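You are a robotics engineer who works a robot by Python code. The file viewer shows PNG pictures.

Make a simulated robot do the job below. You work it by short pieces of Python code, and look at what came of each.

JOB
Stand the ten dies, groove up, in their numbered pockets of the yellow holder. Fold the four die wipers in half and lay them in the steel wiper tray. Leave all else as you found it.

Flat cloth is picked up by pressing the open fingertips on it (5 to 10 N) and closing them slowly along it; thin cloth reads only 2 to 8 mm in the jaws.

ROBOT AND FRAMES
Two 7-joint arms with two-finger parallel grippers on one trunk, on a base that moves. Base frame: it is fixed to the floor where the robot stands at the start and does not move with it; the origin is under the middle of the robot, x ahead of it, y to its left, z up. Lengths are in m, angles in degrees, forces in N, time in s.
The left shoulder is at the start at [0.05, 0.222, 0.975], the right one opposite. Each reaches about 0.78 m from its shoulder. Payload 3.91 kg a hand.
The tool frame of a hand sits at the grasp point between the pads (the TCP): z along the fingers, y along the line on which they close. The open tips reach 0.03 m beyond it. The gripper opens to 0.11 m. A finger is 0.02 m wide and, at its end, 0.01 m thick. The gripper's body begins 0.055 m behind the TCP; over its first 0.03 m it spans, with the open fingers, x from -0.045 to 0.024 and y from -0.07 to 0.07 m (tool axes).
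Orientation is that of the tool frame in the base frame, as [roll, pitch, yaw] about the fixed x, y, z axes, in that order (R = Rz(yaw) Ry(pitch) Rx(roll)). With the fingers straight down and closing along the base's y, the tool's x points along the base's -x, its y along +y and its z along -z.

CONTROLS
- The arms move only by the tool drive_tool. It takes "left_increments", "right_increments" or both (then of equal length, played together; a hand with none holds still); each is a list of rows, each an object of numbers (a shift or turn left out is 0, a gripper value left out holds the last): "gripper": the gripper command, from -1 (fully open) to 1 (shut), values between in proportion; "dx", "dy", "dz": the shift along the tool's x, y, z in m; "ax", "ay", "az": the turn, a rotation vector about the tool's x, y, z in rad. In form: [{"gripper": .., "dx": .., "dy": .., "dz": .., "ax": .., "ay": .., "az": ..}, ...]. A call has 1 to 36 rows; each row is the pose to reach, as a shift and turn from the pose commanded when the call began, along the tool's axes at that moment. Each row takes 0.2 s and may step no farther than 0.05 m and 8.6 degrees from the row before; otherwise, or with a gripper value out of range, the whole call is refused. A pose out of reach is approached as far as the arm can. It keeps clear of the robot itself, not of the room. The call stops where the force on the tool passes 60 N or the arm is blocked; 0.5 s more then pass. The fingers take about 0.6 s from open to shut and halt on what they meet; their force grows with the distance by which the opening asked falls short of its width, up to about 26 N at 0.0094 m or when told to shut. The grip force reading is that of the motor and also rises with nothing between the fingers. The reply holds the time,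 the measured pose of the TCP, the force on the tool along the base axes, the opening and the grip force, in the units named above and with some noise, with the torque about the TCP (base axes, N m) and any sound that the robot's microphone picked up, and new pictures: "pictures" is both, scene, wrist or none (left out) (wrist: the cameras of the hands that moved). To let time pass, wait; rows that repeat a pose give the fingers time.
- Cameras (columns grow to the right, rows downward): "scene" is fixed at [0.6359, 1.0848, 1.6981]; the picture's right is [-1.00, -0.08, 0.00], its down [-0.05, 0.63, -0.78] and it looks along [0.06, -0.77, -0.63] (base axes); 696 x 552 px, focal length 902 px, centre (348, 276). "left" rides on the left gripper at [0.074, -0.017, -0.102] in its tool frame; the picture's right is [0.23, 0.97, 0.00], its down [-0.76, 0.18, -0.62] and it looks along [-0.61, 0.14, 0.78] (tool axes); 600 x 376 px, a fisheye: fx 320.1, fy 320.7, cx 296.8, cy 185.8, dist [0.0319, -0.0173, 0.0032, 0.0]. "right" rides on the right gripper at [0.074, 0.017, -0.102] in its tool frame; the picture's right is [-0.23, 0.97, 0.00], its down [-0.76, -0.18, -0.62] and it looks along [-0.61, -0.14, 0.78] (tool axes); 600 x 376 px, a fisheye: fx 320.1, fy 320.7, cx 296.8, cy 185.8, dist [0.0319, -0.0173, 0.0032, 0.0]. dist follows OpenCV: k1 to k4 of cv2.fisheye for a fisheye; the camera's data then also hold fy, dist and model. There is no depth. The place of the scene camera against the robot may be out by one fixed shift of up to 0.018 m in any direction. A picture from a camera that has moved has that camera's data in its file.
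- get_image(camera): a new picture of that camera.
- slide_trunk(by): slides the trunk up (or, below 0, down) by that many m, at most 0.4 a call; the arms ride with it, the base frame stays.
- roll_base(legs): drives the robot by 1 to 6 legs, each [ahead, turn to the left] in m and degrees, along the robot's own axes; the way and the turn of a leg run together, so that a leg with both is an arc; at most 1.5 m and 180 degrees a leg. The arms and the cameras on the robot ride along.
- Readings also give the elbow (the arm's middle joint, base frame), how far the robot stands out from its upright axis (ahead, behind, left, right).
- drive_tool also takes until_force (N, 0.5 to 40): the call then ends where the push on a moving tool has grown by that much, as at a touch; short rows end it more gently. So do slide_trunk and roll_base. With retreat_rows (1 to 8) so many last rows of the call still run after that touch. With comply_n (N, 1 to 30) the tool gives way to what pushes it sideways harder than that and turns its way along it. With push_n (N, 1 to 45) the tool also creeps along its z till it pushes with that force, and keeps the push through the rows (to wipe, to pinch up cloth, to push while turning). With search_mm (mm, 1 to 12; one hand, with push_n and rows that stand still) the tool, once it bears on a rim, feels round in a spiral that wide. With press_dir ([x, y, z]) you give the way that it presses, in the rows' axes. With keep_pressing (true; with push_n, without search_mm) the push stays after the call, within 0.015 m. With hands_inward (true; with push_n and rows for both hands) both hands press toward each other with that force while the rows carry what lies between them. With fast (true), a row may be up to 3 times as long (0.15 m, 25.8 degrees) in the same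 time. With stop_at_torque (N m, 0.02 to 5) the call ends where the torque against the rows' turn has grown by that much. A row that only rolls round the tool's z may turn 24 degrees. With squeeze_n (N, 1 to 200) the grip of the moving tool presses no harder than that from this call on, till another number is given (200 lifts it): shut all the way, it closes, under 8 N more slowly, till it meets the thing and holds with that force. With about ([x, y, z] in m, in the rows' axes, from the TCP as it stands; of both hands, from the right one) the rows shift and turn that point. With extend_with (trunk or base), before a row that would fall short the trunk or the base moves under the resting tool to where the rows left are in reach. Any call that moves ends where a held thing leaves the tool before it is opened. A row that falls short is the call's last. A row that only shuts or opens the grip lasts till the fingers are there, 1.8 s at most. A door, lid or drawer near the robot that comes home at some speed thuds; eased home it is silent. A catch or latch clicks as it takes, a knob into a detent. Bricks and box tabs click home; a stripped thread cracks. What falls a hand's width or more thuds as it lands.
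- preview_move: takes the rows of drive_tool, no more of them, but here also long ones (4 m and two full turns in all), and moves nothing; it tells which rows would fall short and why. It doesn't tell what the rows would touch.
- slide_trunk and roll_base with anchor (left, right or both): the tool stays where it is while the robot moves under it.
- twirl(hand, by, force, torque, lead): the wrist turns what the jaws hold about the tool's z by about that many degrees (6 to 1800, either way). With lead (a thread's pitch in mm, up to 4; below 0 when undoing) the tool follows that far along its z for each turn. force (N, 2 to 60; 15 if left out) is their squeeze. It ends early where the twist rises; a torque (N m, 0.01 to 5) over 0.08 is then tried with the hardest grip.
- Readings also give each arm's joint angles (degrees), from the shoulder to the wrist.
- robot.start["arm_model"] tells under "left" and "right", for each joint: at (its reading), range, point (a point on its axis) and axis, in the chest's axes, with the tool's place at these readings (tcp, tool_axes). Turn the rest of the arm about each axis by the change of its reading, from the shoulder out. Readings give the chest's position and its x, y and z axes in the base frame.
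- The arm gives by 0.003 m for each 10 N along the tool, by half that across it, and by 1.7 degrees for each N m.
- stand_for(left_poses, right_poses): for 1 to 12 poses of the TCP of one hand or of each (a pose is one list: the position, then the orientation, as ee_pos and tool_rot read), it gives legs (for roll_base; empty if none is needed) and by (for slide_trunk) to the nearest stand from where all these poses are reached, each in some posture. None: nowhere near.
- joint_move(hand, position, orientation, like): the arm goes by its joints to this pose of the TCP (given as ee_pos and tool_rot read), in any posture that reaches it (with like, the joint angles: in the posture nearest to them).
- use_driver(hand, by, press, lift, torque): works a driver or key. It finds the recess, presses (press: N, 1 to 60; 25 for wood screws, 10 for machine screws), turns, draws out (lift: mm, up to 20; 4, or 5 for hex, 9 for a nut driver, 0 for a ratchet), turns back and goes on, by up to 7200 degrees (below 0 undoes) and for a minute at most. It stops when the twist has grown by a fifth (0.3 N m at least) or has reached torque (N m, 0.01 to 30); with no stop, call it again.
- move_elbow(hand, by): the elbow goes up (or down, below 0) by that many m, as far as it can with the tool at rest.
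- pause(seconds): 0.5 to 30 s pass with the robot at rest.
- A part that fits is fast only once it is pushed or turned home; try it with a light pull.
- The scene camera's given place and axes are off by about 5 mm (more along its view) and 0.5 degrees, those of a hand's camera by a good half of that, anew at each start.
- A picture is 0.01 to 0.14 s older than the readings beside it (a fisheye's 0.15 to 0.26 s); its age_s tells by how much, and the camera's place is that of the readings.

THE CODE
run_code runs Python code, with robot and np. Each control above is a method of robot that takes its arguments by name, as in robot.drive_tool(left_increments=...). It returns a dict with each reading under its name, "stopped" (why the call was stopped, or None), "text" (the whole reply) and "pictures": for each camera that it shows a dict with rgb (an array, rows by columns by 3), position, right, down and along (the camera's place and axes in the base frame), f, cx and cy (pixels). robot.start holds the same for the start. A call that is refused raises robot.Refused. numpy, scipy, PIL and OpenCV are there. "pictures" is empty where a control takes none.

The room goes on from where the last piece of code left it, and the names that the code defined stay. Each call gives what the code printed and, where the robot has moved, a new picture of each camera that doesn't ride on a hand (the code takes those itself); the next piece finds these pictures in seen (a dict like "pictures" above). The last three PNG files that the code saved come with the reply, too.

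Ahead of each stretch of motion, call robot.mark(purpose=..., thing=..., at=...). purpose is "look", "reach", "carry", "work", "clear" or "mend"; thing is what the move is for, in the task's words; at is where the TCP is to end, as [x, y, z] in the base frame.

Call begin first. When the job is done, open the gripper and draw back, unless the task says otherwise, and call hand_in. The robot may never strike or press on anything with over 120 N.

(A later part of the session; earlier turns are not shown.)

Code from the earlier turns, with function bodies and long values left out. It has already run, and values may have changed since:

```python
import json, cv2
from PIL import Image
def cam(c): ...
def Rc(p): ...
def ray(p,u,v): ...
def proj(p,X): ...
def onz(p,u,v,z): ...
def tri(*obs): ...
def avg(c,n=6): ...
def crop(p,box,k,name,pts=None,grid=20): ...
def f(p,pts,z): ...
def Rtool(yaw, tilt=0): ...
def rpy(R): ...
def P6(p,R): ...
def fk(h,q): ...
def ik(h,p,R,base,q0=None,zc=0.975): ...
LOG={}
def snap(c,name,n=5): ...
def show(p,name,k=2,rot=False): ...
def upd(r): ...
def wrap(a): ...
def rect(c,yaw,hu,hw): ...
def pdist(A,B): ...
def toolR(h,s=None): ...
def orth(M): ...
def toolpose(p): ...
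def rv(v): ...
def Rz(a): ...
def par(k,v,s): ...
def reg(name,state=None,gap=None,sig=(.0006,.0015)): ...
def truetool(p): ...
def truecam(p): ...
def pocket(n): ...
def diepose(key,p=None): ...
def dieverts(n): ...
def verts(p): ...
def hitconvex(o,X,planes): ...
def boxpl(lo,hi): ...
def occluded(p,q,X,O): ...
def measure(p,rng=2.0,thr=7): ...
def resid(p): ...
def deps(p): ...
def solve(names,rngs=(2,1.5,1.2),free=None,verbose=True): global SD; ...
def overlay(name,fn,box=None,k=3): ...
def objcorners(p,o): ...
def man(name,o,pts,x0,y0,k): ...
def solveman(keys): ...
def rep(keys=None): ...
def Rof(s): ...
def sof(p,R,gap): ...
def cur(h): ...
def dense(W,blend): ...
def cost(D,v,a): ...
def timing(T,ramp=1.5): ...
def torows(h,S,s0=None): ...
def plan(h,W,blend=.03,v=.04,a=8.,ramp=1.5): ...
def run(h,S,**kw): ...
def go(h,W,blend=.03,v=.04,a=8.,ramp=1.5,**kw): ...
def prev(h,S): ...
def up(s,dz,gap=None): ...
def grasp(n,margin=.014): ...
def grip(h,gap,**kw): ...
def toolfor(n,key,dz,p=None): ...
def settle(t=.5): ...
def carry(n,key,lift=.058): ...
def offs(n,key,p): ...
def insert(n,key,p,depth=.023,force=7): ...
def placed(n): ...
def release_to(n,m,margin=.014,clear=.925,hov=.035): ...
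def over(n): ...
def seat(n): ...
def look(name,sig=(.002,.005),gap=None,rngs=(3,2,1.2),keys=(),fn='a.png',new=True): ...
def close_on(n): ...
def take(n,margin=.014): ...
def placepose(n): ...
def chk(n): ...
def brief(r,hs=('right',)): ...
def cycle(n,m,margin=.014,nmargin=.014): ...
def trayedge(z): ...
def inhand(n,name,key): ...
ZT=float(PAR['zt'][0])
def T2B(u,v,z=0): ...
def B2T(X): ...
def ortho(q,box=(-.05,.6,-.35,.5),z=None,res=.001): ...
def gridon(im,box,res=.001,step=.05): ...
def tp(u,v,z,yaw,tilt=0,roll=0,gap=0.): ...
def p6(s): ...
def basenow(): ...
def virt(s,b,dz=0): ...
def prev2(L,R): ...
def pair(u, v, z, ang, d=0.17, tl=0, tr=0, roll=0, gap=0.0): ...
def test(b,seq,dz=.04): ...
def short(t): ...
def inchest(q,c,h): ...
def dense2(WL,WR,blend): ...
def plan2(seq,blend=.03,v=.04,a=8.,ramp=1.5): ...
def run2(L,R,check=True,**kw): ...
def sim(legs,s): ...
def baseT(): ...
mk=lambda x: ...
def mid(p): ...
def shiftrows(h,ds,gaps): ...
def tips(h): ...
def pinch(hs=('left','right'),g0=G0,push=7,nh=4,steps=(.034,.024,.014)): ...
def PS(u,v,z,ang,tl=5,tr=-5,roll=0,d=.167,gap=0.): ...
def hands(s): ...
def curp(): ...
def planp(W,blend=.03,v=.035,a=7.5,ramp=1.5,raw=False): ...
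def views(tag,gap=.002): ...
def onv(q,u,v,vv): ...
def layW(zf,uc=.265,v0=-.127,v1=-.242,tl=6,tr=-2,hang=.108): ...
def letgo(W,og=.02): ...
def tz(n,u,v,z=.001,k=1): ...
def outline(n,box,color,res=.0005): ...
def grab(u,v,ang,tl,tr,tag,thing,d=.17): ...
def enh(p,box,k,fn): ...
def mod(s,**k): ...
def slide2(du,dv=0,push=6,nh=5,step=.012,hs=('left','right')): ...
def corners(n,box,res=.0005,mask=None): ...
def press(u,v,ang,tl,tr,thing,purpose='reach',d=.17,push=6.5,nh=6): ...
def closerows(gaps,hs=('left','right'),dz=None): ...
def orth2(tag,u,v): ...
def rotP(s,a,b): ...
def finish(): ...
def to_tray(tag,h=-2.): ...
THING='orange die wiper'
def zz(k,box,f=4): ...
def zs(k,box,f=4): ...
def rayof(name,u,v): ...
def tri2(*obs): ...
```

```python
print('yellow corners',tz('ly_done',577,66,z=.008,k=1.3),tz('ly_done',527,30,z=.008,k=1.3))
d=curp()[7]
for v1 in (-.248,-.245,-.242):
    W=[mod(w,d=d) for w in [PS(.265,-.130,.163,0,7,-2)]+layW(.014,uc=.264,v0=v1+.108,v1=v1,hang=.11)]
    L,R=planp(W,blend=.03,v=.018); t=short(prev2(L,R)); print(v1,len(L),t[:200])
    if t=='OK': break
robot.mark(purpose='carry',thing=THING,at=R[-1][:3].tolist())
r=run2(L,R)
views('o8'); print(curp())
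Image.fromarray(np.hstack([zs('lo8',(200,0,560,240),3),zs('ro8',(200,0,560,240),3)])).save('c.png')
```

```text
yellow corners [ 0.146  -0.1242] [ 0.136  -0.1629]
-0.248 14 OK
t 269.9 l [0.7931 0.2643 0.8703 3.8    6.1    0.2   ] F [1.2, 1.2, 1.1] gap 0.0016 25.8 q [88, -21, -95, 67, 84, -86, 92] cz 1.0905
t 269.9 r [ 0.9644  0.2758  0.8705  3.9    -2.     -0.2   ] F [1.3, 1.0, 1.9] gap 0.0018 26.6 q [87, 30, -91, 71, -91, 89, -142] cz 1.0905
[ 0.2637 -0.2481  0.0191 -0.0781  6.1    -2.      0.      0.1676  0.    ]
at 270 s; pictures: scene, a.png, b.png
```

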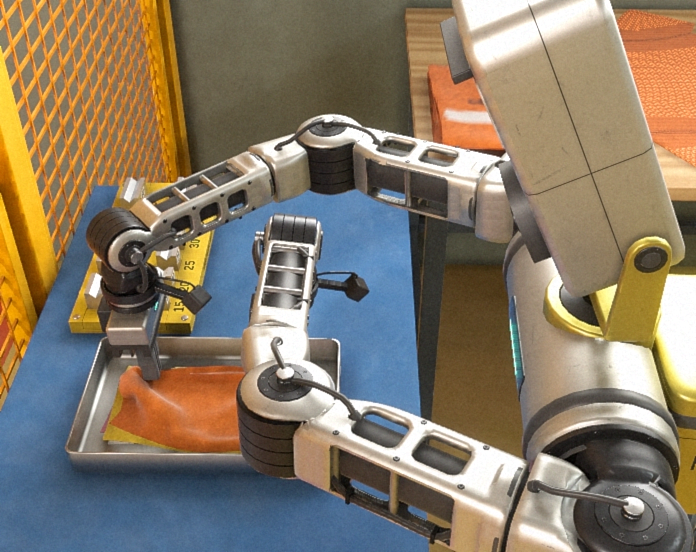

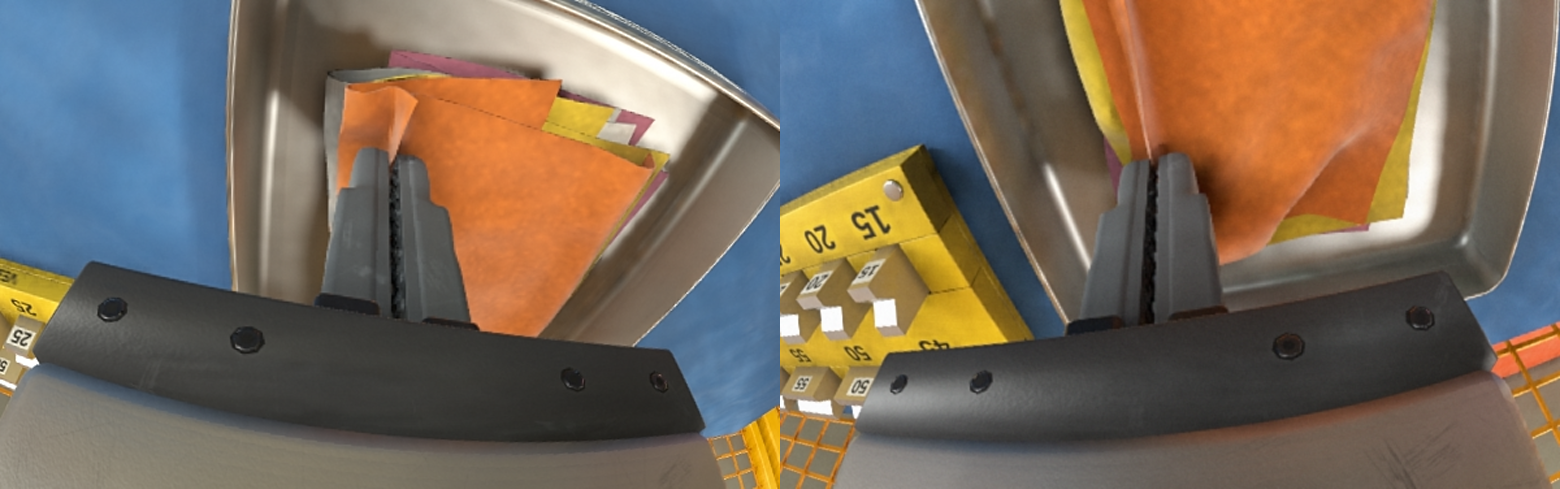

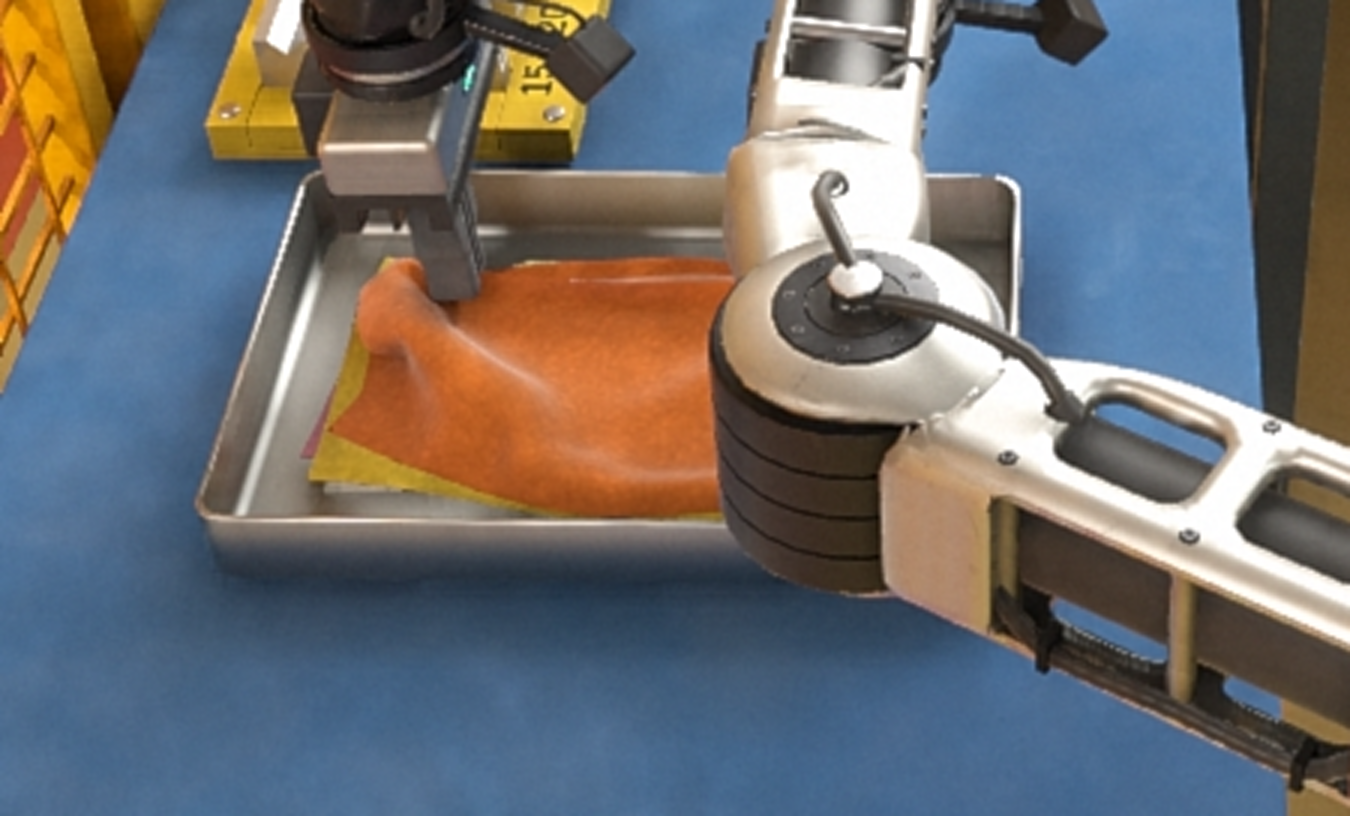

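```python
views('o9')
print('near under',tz('lo9',561,80,z=.012,k=1.3),'near top',tz('lo9',654,162,z=.014,k=1.3),'yel top',tz('lo9',670,155,z=.009,k=1.3))
print('far',tz('ro9',1368-780,222,z=.012,k=1.3))
Image.fromarray(np.hstack([zs('lo9',(220,20,540,260),3)[:720],zs('ro9',(220,0,540,240),3)[:720]])).save('c.png')
box=(.10,.42,-.30,-.09)
Image.fromarray(np.hstack([gridon(ortho(truecam(LOG[c+'o9']),box,z=ZT+.012,res=.0004)[0],box,res=.0004) for c in'lrs'])).save('b.png')
```

```text
near under [ 0.131  -0.2003] near top [ 0.1476 -0.1466] yel top [ 0.1439 -0.1361]
far [ 0.3884 -0.1661]
at 270 s; pictures: a.png, c.png, b.png
```

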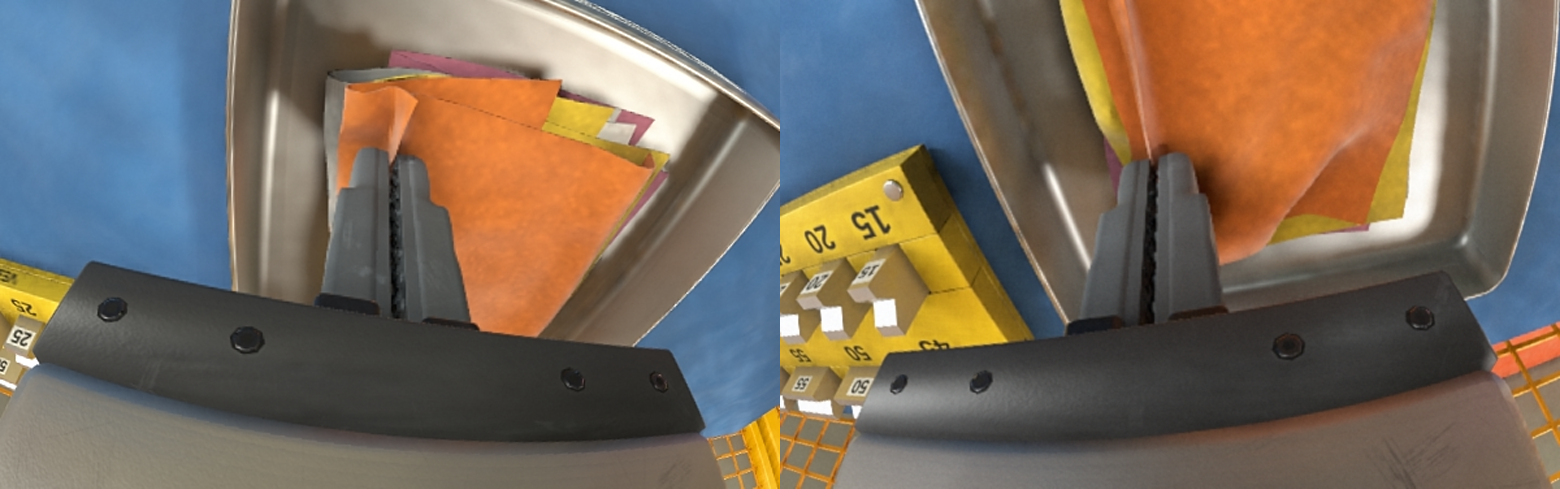

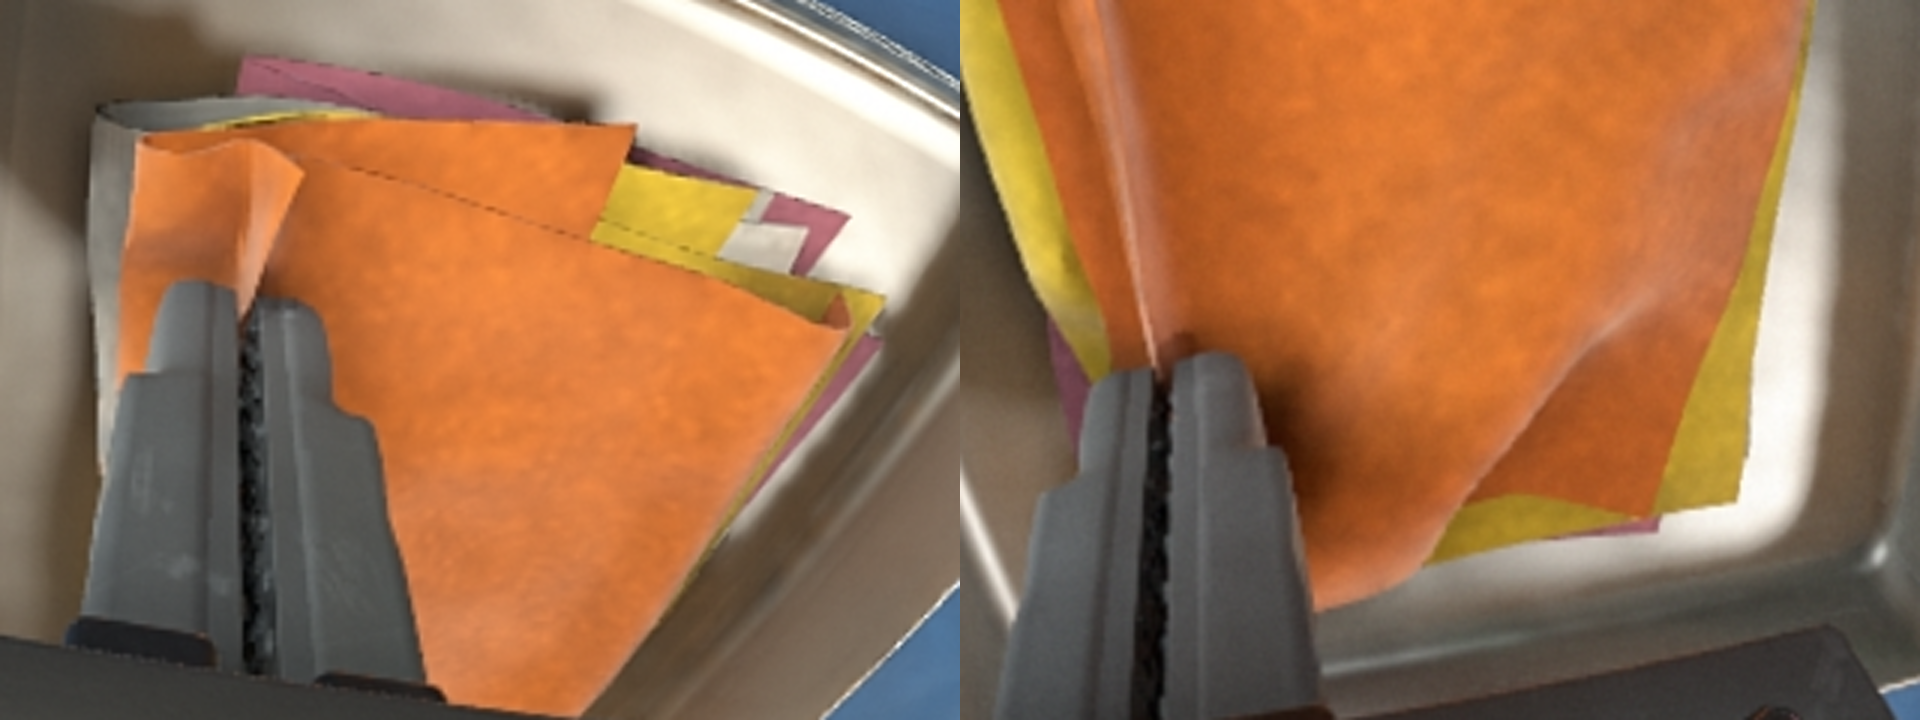

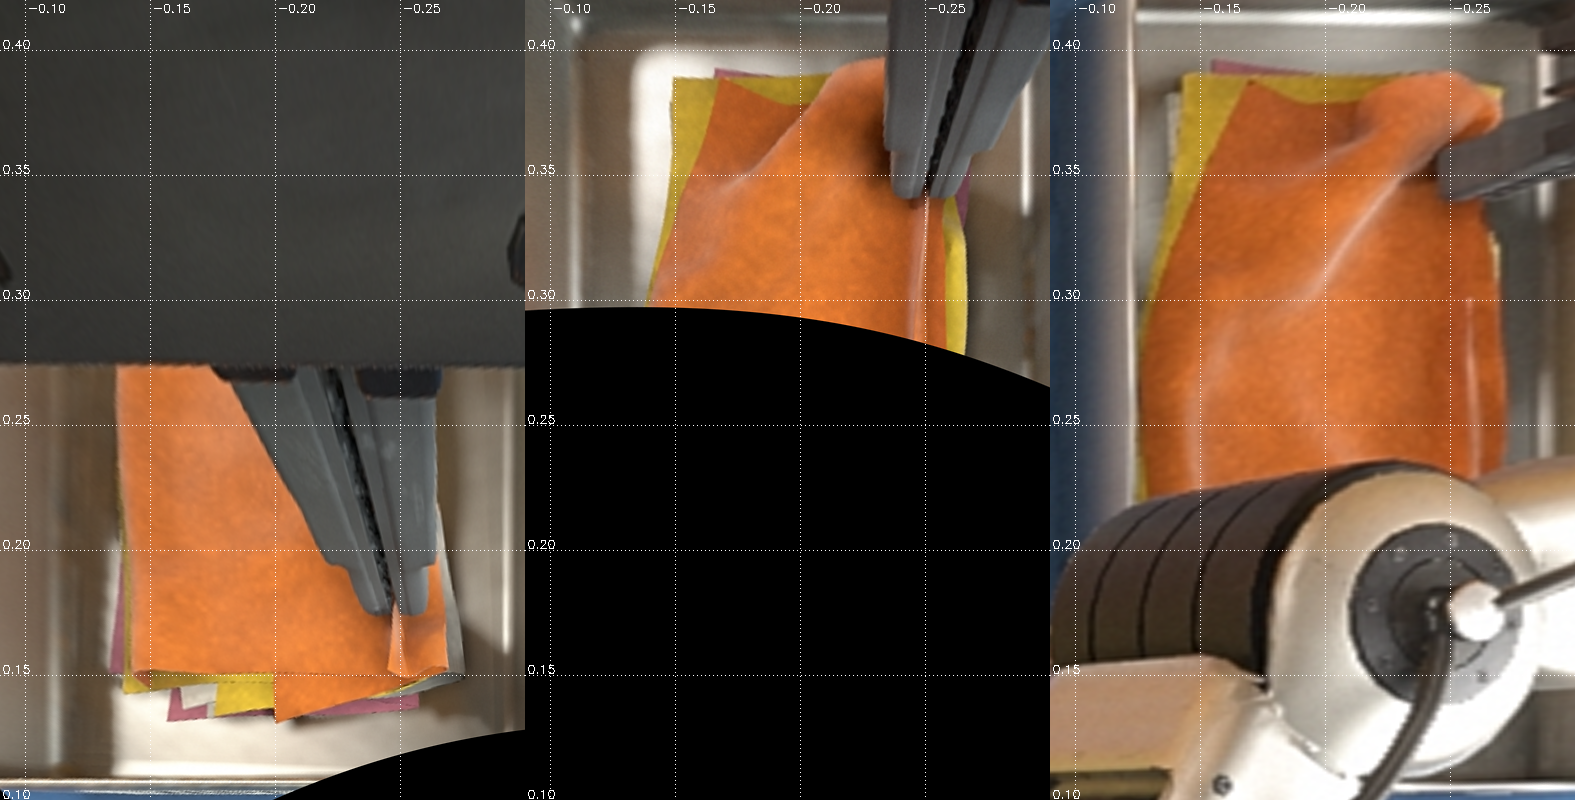

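```python
s0=curp(); d=s0[7]
W=[mod(s0,v=-.225,z=.05),mod(s0,v=-.175,z=.11,roll=-4),mod(s0,v=-.19,z=.15,roll=-8),mod(s0,v=-.262,z=.148,roll=-15,u=.265)]
L,R=planp(W,blend=.03,v=.025); print(len(L),short(prev2(L,R)))
robot.mark(purpose='mend',thing=THING,at=R[-1][:3].tolist())
r=run2(L,R)
views('o10'); print(curp())
```

```text
11 OK
t 273.3 l [  0.7955   0.2589   0.9982   3.8      6.     -15.1   ] F [1.2, 1.5, 0.7] gap 0.0016 25.4 q [97, -13, -80, 77, 88, -85, 92] cz 1.0911
t 273.3 r [  0.9662   0.2702   0.9981   3.5     -2.     -14.8   ] F [-0.2, 0.9, 1.1] gap 0.0018 26.1 q [104, 23, -97, 67, -88, 105, -141] cz 1.0911
[  0.2654  -0.2613   0.1478  -0.0109   6.      -2.     -14.95     0.1671   0.    ]
at 274 s; pictures: scene, a.png, b.png
```

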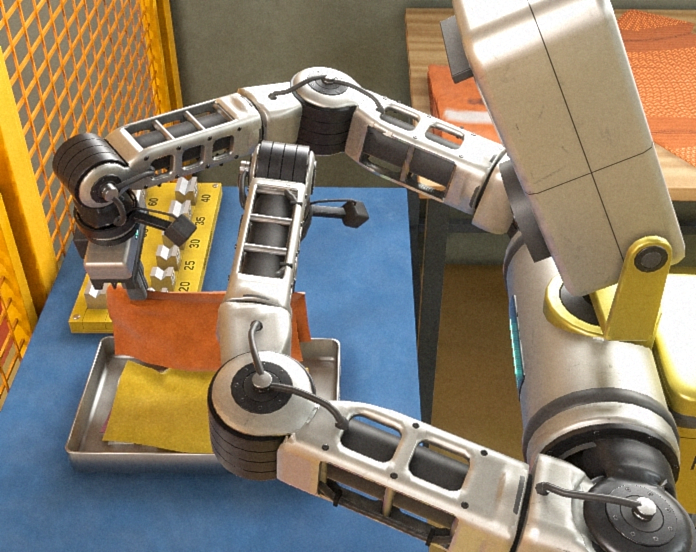

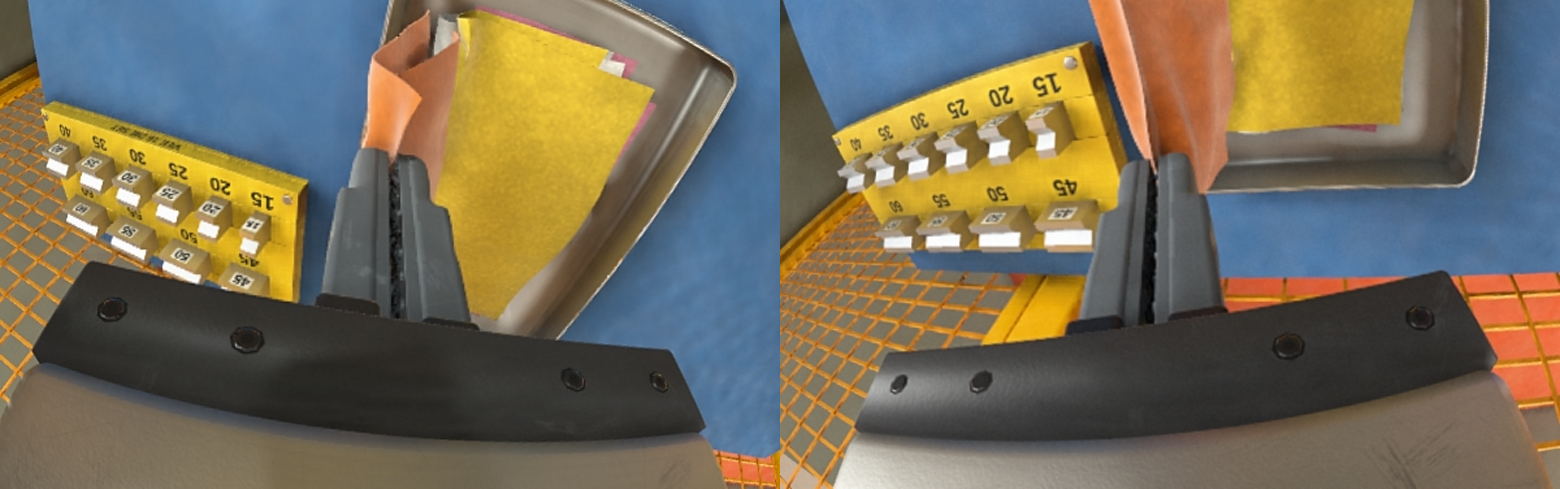

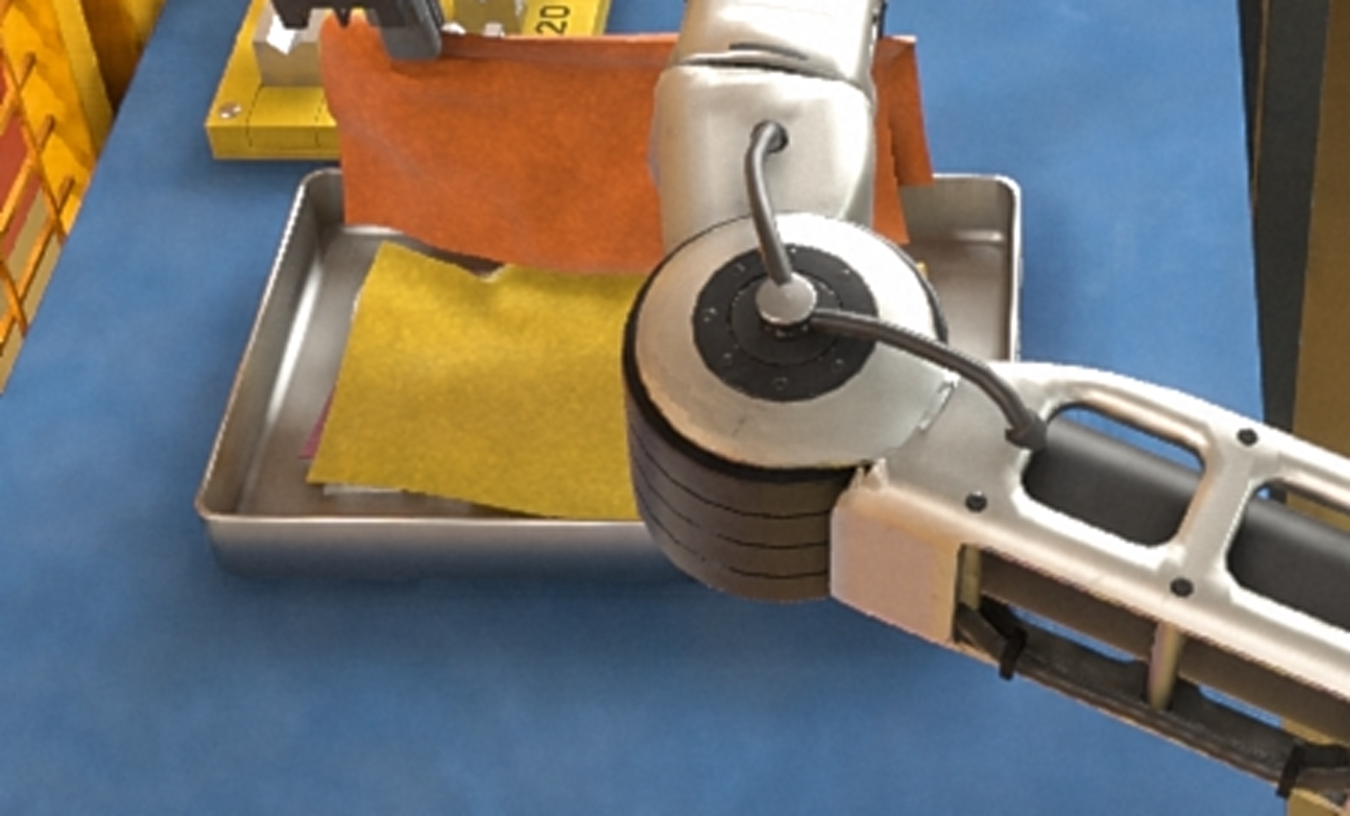

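```python
views('o11')
Image.fromarray(np.hstack([zs('lo11',(260,0,520,130),4),zs('ro11',(220,0,480,130),4)])).save('a.png')
Image.fromarray(zs('so11',(60,270,350,470),5)).save('b.png')
box=(.10,.42,-.30,-.09)
Image.fromarray(np.hstack([gridon(ortho(truecam(LOG[c]),box,z=ZT+.008,res=.0004)[0],box,res=.0004) for c in('lo11','ly_done','ry_done')])).save('c.png')
```

```text
at 274 s; pictures: b.png, c.png
```

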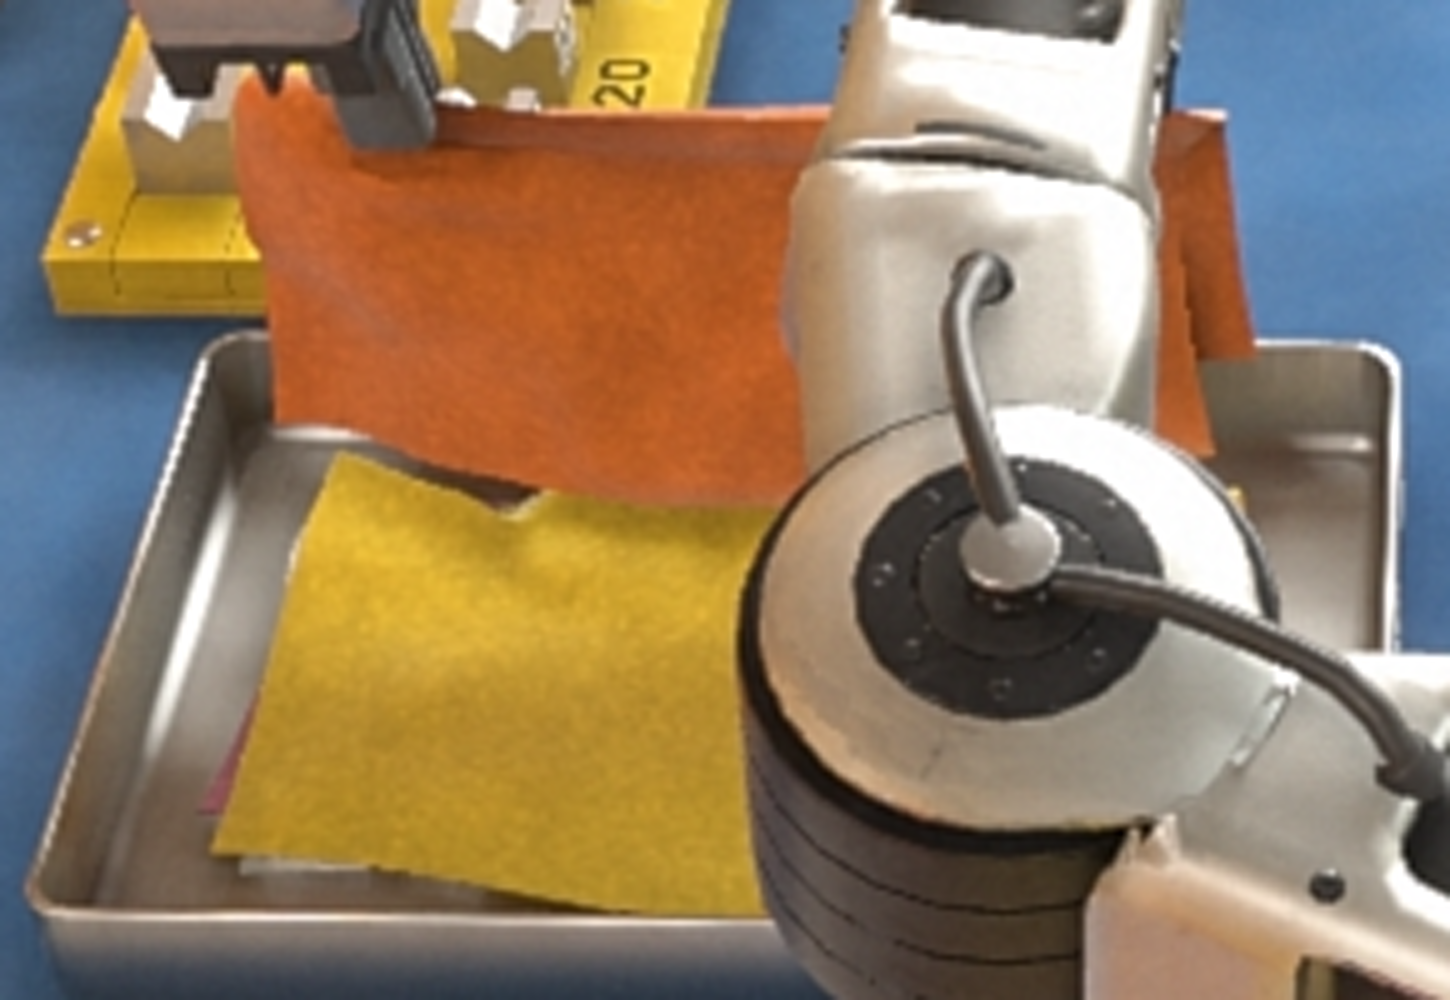

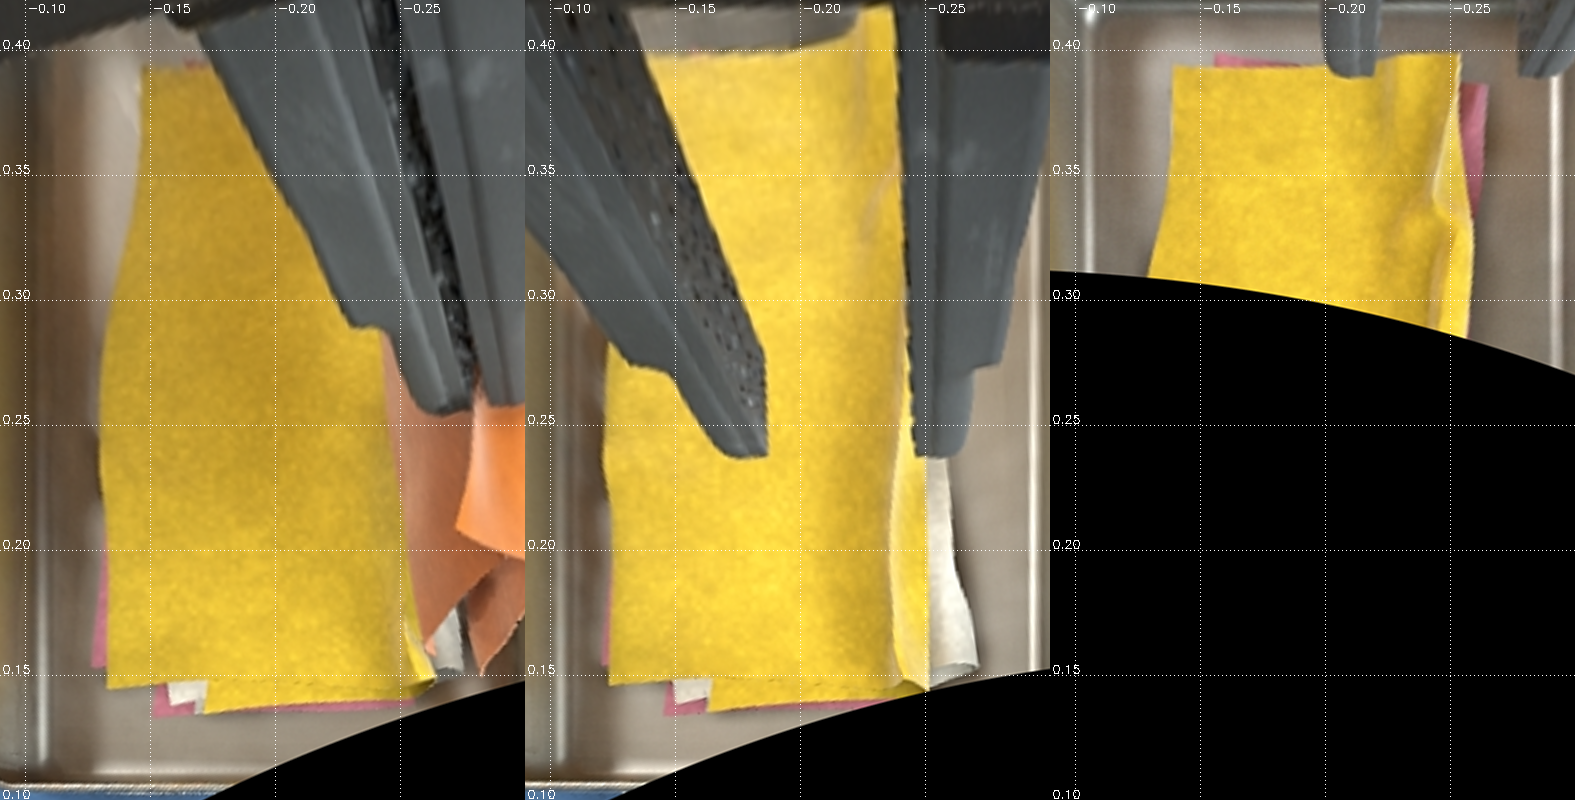

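```python
d=curp()[7]
def layR(u,v0,zf,hang=.116,roll0=-15,roll1=-20,tl=6,tr=-2,d=.167,trav=.118):
    # reversed lay: the hands travel toward +v, tips trailing
    return [PS(u,v0-.008,zf+hang+.010,0,tl,tr,roll0,d),PS(u,v0+.030,zf+hang-.018,0,tl,tr,roll0,d),PS(u,v0+trav-.018,zf+.018,0,tl,tr,roll1,d),PS(u,v0+trav,zf+.005,0,tl,tr,roll1,d)]
for u in (.265,.23,.20,.17):
  for roll1 in (-20,-10):
    W=[PS(.255,-.20,.172,0,6,-2,-12,d),PS(u,-.10,.172,0,6,-2,-10,d)]+layR(u,-.068,.003,roll0=-10,roll1=roll1,d=d)
    L,R=planp(W,blend=.03,v=.025); print(u,roll1,len(L),short(prev2(L,R))[:200])
Image.fromarray(np.hstack([zs('ly_done',(230,0,400,130),5),zs('ry_done',(220,20,390,150),5)])).save('a.png')
Image.fromarray(np.vstack([zs('sy_done',(100,345,330,400),6),zs('so1',(100,345,330,400),6),zs('so2',(100,345,330,400),6)])).save('b.png')
```

```text
0.265 -20 17 right hand would fall short: row 13, 14, 15, 16, 17 (row 13: joint 2 at its end (1 is at the shoulder); short by 0.01 m and 1.0 de
0.265 -10 17 right hand would fall short: row 14, 15, 16, 17 (row 14: joint 2 at its end (1 is at the shoulder); short by 0.011 m and 0.0 degre
0.23 -20 18 right hand would fall short: row 16, 17, 18 (row 16: joint 2 at its end (1 is at the shoulder); short by 0.024 m and 2.0 degrees; 
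0.23 -10 17 right hand would fall short: row 16, 17 (row 16: joint 2 at its end (1 is at the shoulder); short by 0.008 m and 0.0 degrees; no c
0.2 -20 18 right hand would fall short: row 17, 18 (row 17: joint 2 at its end (1 is at the shoulder); short by 0.023 m and 1.0 degrees; no c
0.2 -10 18 OK
0.17 -20 19 left hand would fall short: row 16, 17, 18, 19 (row 16: joint 4 at its end (1 is at the shoulder); short by 0.013 m and 1.0 degree | right hand would fall short: row 18, 19 (row 18: joint 2 at its end
0.17 -10 18 left hand would fall short: row 17, 18 (row 17: joint 4 at its end (1 is at the shoulder); short by 0.022 m and 0.0 degrees; the l
at 274 s; pictures: scene, a.png, b.png
```

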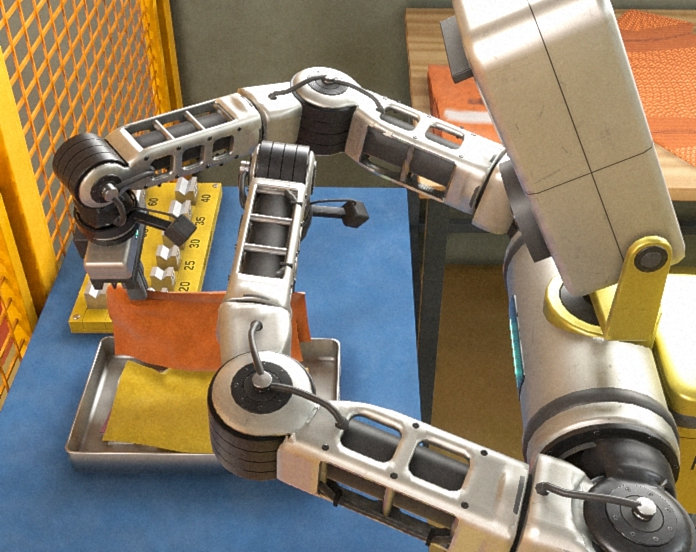

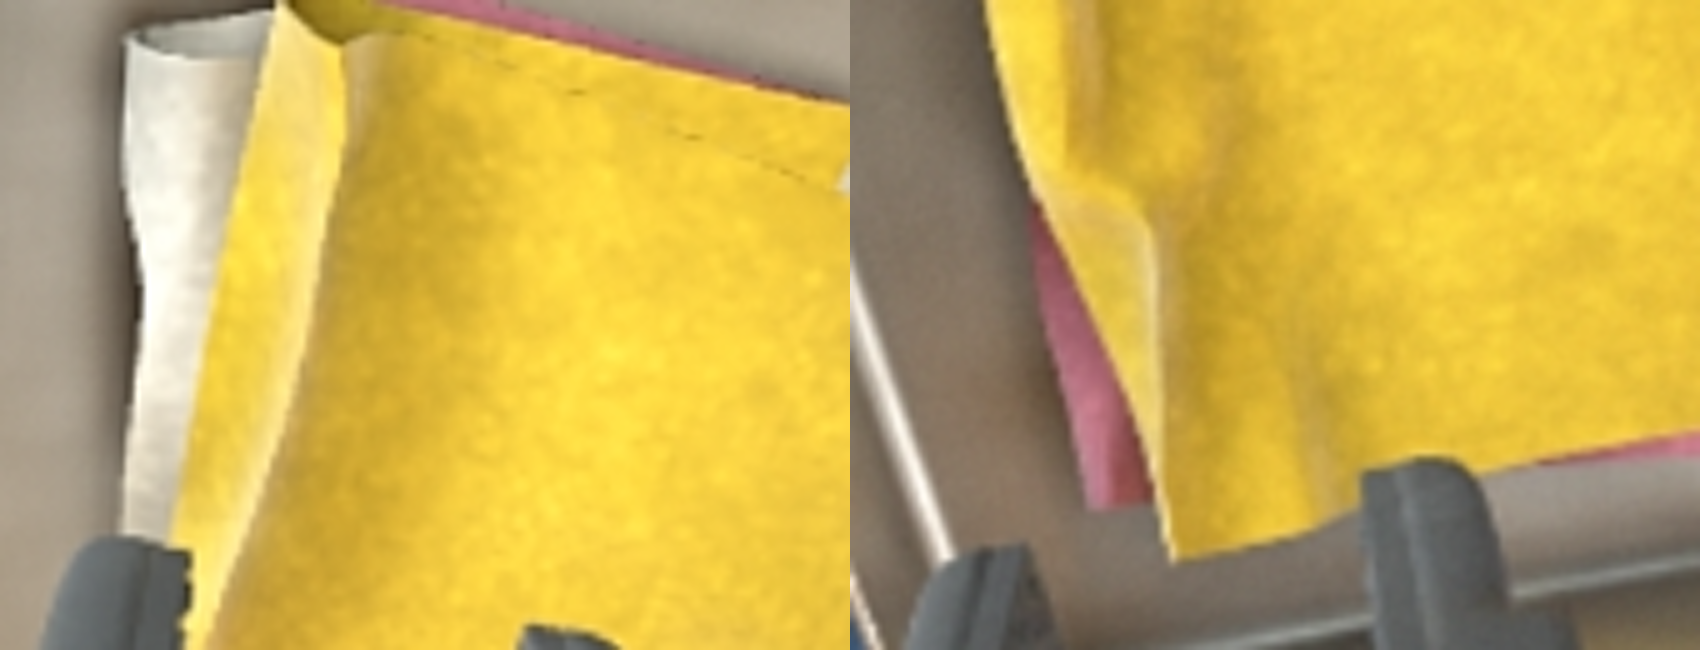

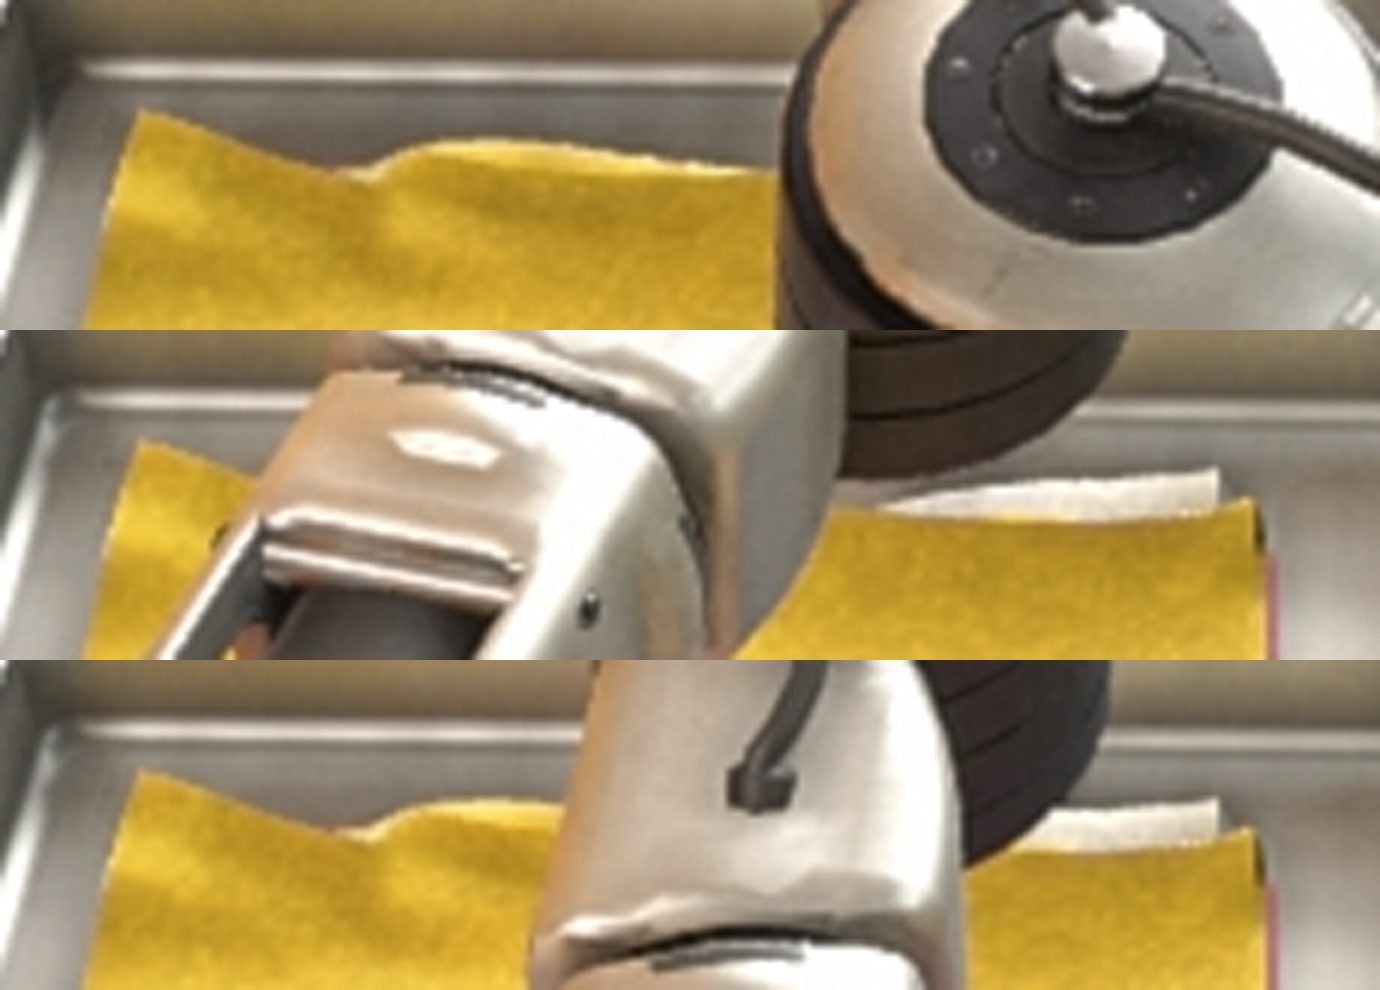

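```python
print('yel far ridge',tri2(('ry_done',284.6,131.6),('sy_done',122.9,362.6)))
print('yel near a',tri2(('ly_done',285.6,.6),('so1',308.8,372.6)))
print('yel near b',tri2(('ly_done',297.6,8.6),('so1',308.8,372.6)))
print('white near',tri2(('ly_done',255.2,7.6),('so1',302.4,367.6)),tri2(('ly_done',258,11),('so1',302.4,367.6)))
print('yel far top corner',tri2(('ry_done',(1320-780)/1.3-.4,134/1.3-.4),('sy_done',305/3-.4,280+490/3-.4)))
print('yel near under corner',tri2(('ly_done',527/1.3-.4,30/1.3-.4),('so1',934/3-.4,280+452/3-.4)))
print('pink near under corner',tri2(('ly_done',555/1.3-.4,35/1.3-.4),('so1',938/3-.4,280+497/3-.4)))
print('yel far ridge now',[ (z,tz('so11',60+340/5-.4,270+452/5-.4,z=z)) for z in (.015,.02,.025,.03)])
Image.fromarray(np.hstack([zs('lo11',(260,0,520,130),4),zs('ro11',(220,0,480,130),4)])).save('c.png')
```

```text
yel far ridge (array([ 0.3828, -0.2478,  0.0399]), [0.0003, 0.0003])
yel near a (array([ 0.1423, -0.2509,  0.0215]), [0.0008, 0.0008])
yel near b (array([ 0.1427, -0.2421,  0.0309]), [0.0003, 0.0003])
white near (array([ 0.153 , -0.2707,  0.0111]), [0.0002, 0.0002]) (array([ 0.1535, -0.2678,  0.0143]), [0.0009, 0.0009])
yel far top corner (array([ 0.3922, -0.1398,  0.0099]), [0.0011, 0.0011])
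yel near under corner (array([ 0.1361, -0.1637,  0.0093]), [0.0004, 0.0004])
pink near under corner (array([ 0.1338, -0.1443,  0.0041]), [0.0003, 0.0003])
yel far ridge now [(0.015, array([ 0.3864, -0.2776])), (0.02, array([ 0.3846, -0.2725])), (0.025, array([ 0.3828, -0.2675])), (0.03, array([ 0.3809, -0.2625]))]
at 274 s; pictures: none, as the robot has not moved
```

```python
d=curp()[7]
for u in (.23,.215,.20):
    W=[PS(.255,-.20,.174,0,6,-2,-12,d),PS(u,-.105,.174,0,6,-2,-10,d)]+layR(u,-.066,.003,roll0=-10,roll1=-2,d=d)
    L,R=planp(W,blend=.03,v=.022); t=short(prev2(L,R)); print(u,len(L),t[:200])
    if t=='OK': break
robot.mark(purpose='mend',thing=THING,at=R[-1][:3].tolist())
r=run2(L,R)
views('o12'); views('o12'); print(curp())
box=(.06,.42,-.30,.12)
Image.fromarray(np.hstack([gridon(ortho(truecam(LOG[c+'o12']),box,z=ZT+.004,res=.0007)[0],box,res=.0007) for c in'lr'])).save('c.png')
```

```text
0.23 19 OK
t 277.9 l [ 0.7392  0.5624  0.8583  3.6     6.1    -2.2   ] F [-0.3, -1.3, 2.3] gap 0.0016 26.0 q [83, 41, -93, 132, 75, -86, 94] cz 1.0912
t 277.9 r [ 0.9089  0.5741  0.8599  4.3    -2.     -2.    ] F [1.0, -0.3, 1.9] gap 0.0018 26.0 q [88, -19, -98, 38, -85, 87, -126] cz 1.0912
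[ 0.2292  0.052   0.0078  0.1332  6.1    -2.     -2.1     0.166   0.    ]
at 278 s; pictures: scene, a.png, b.png, c.png
```

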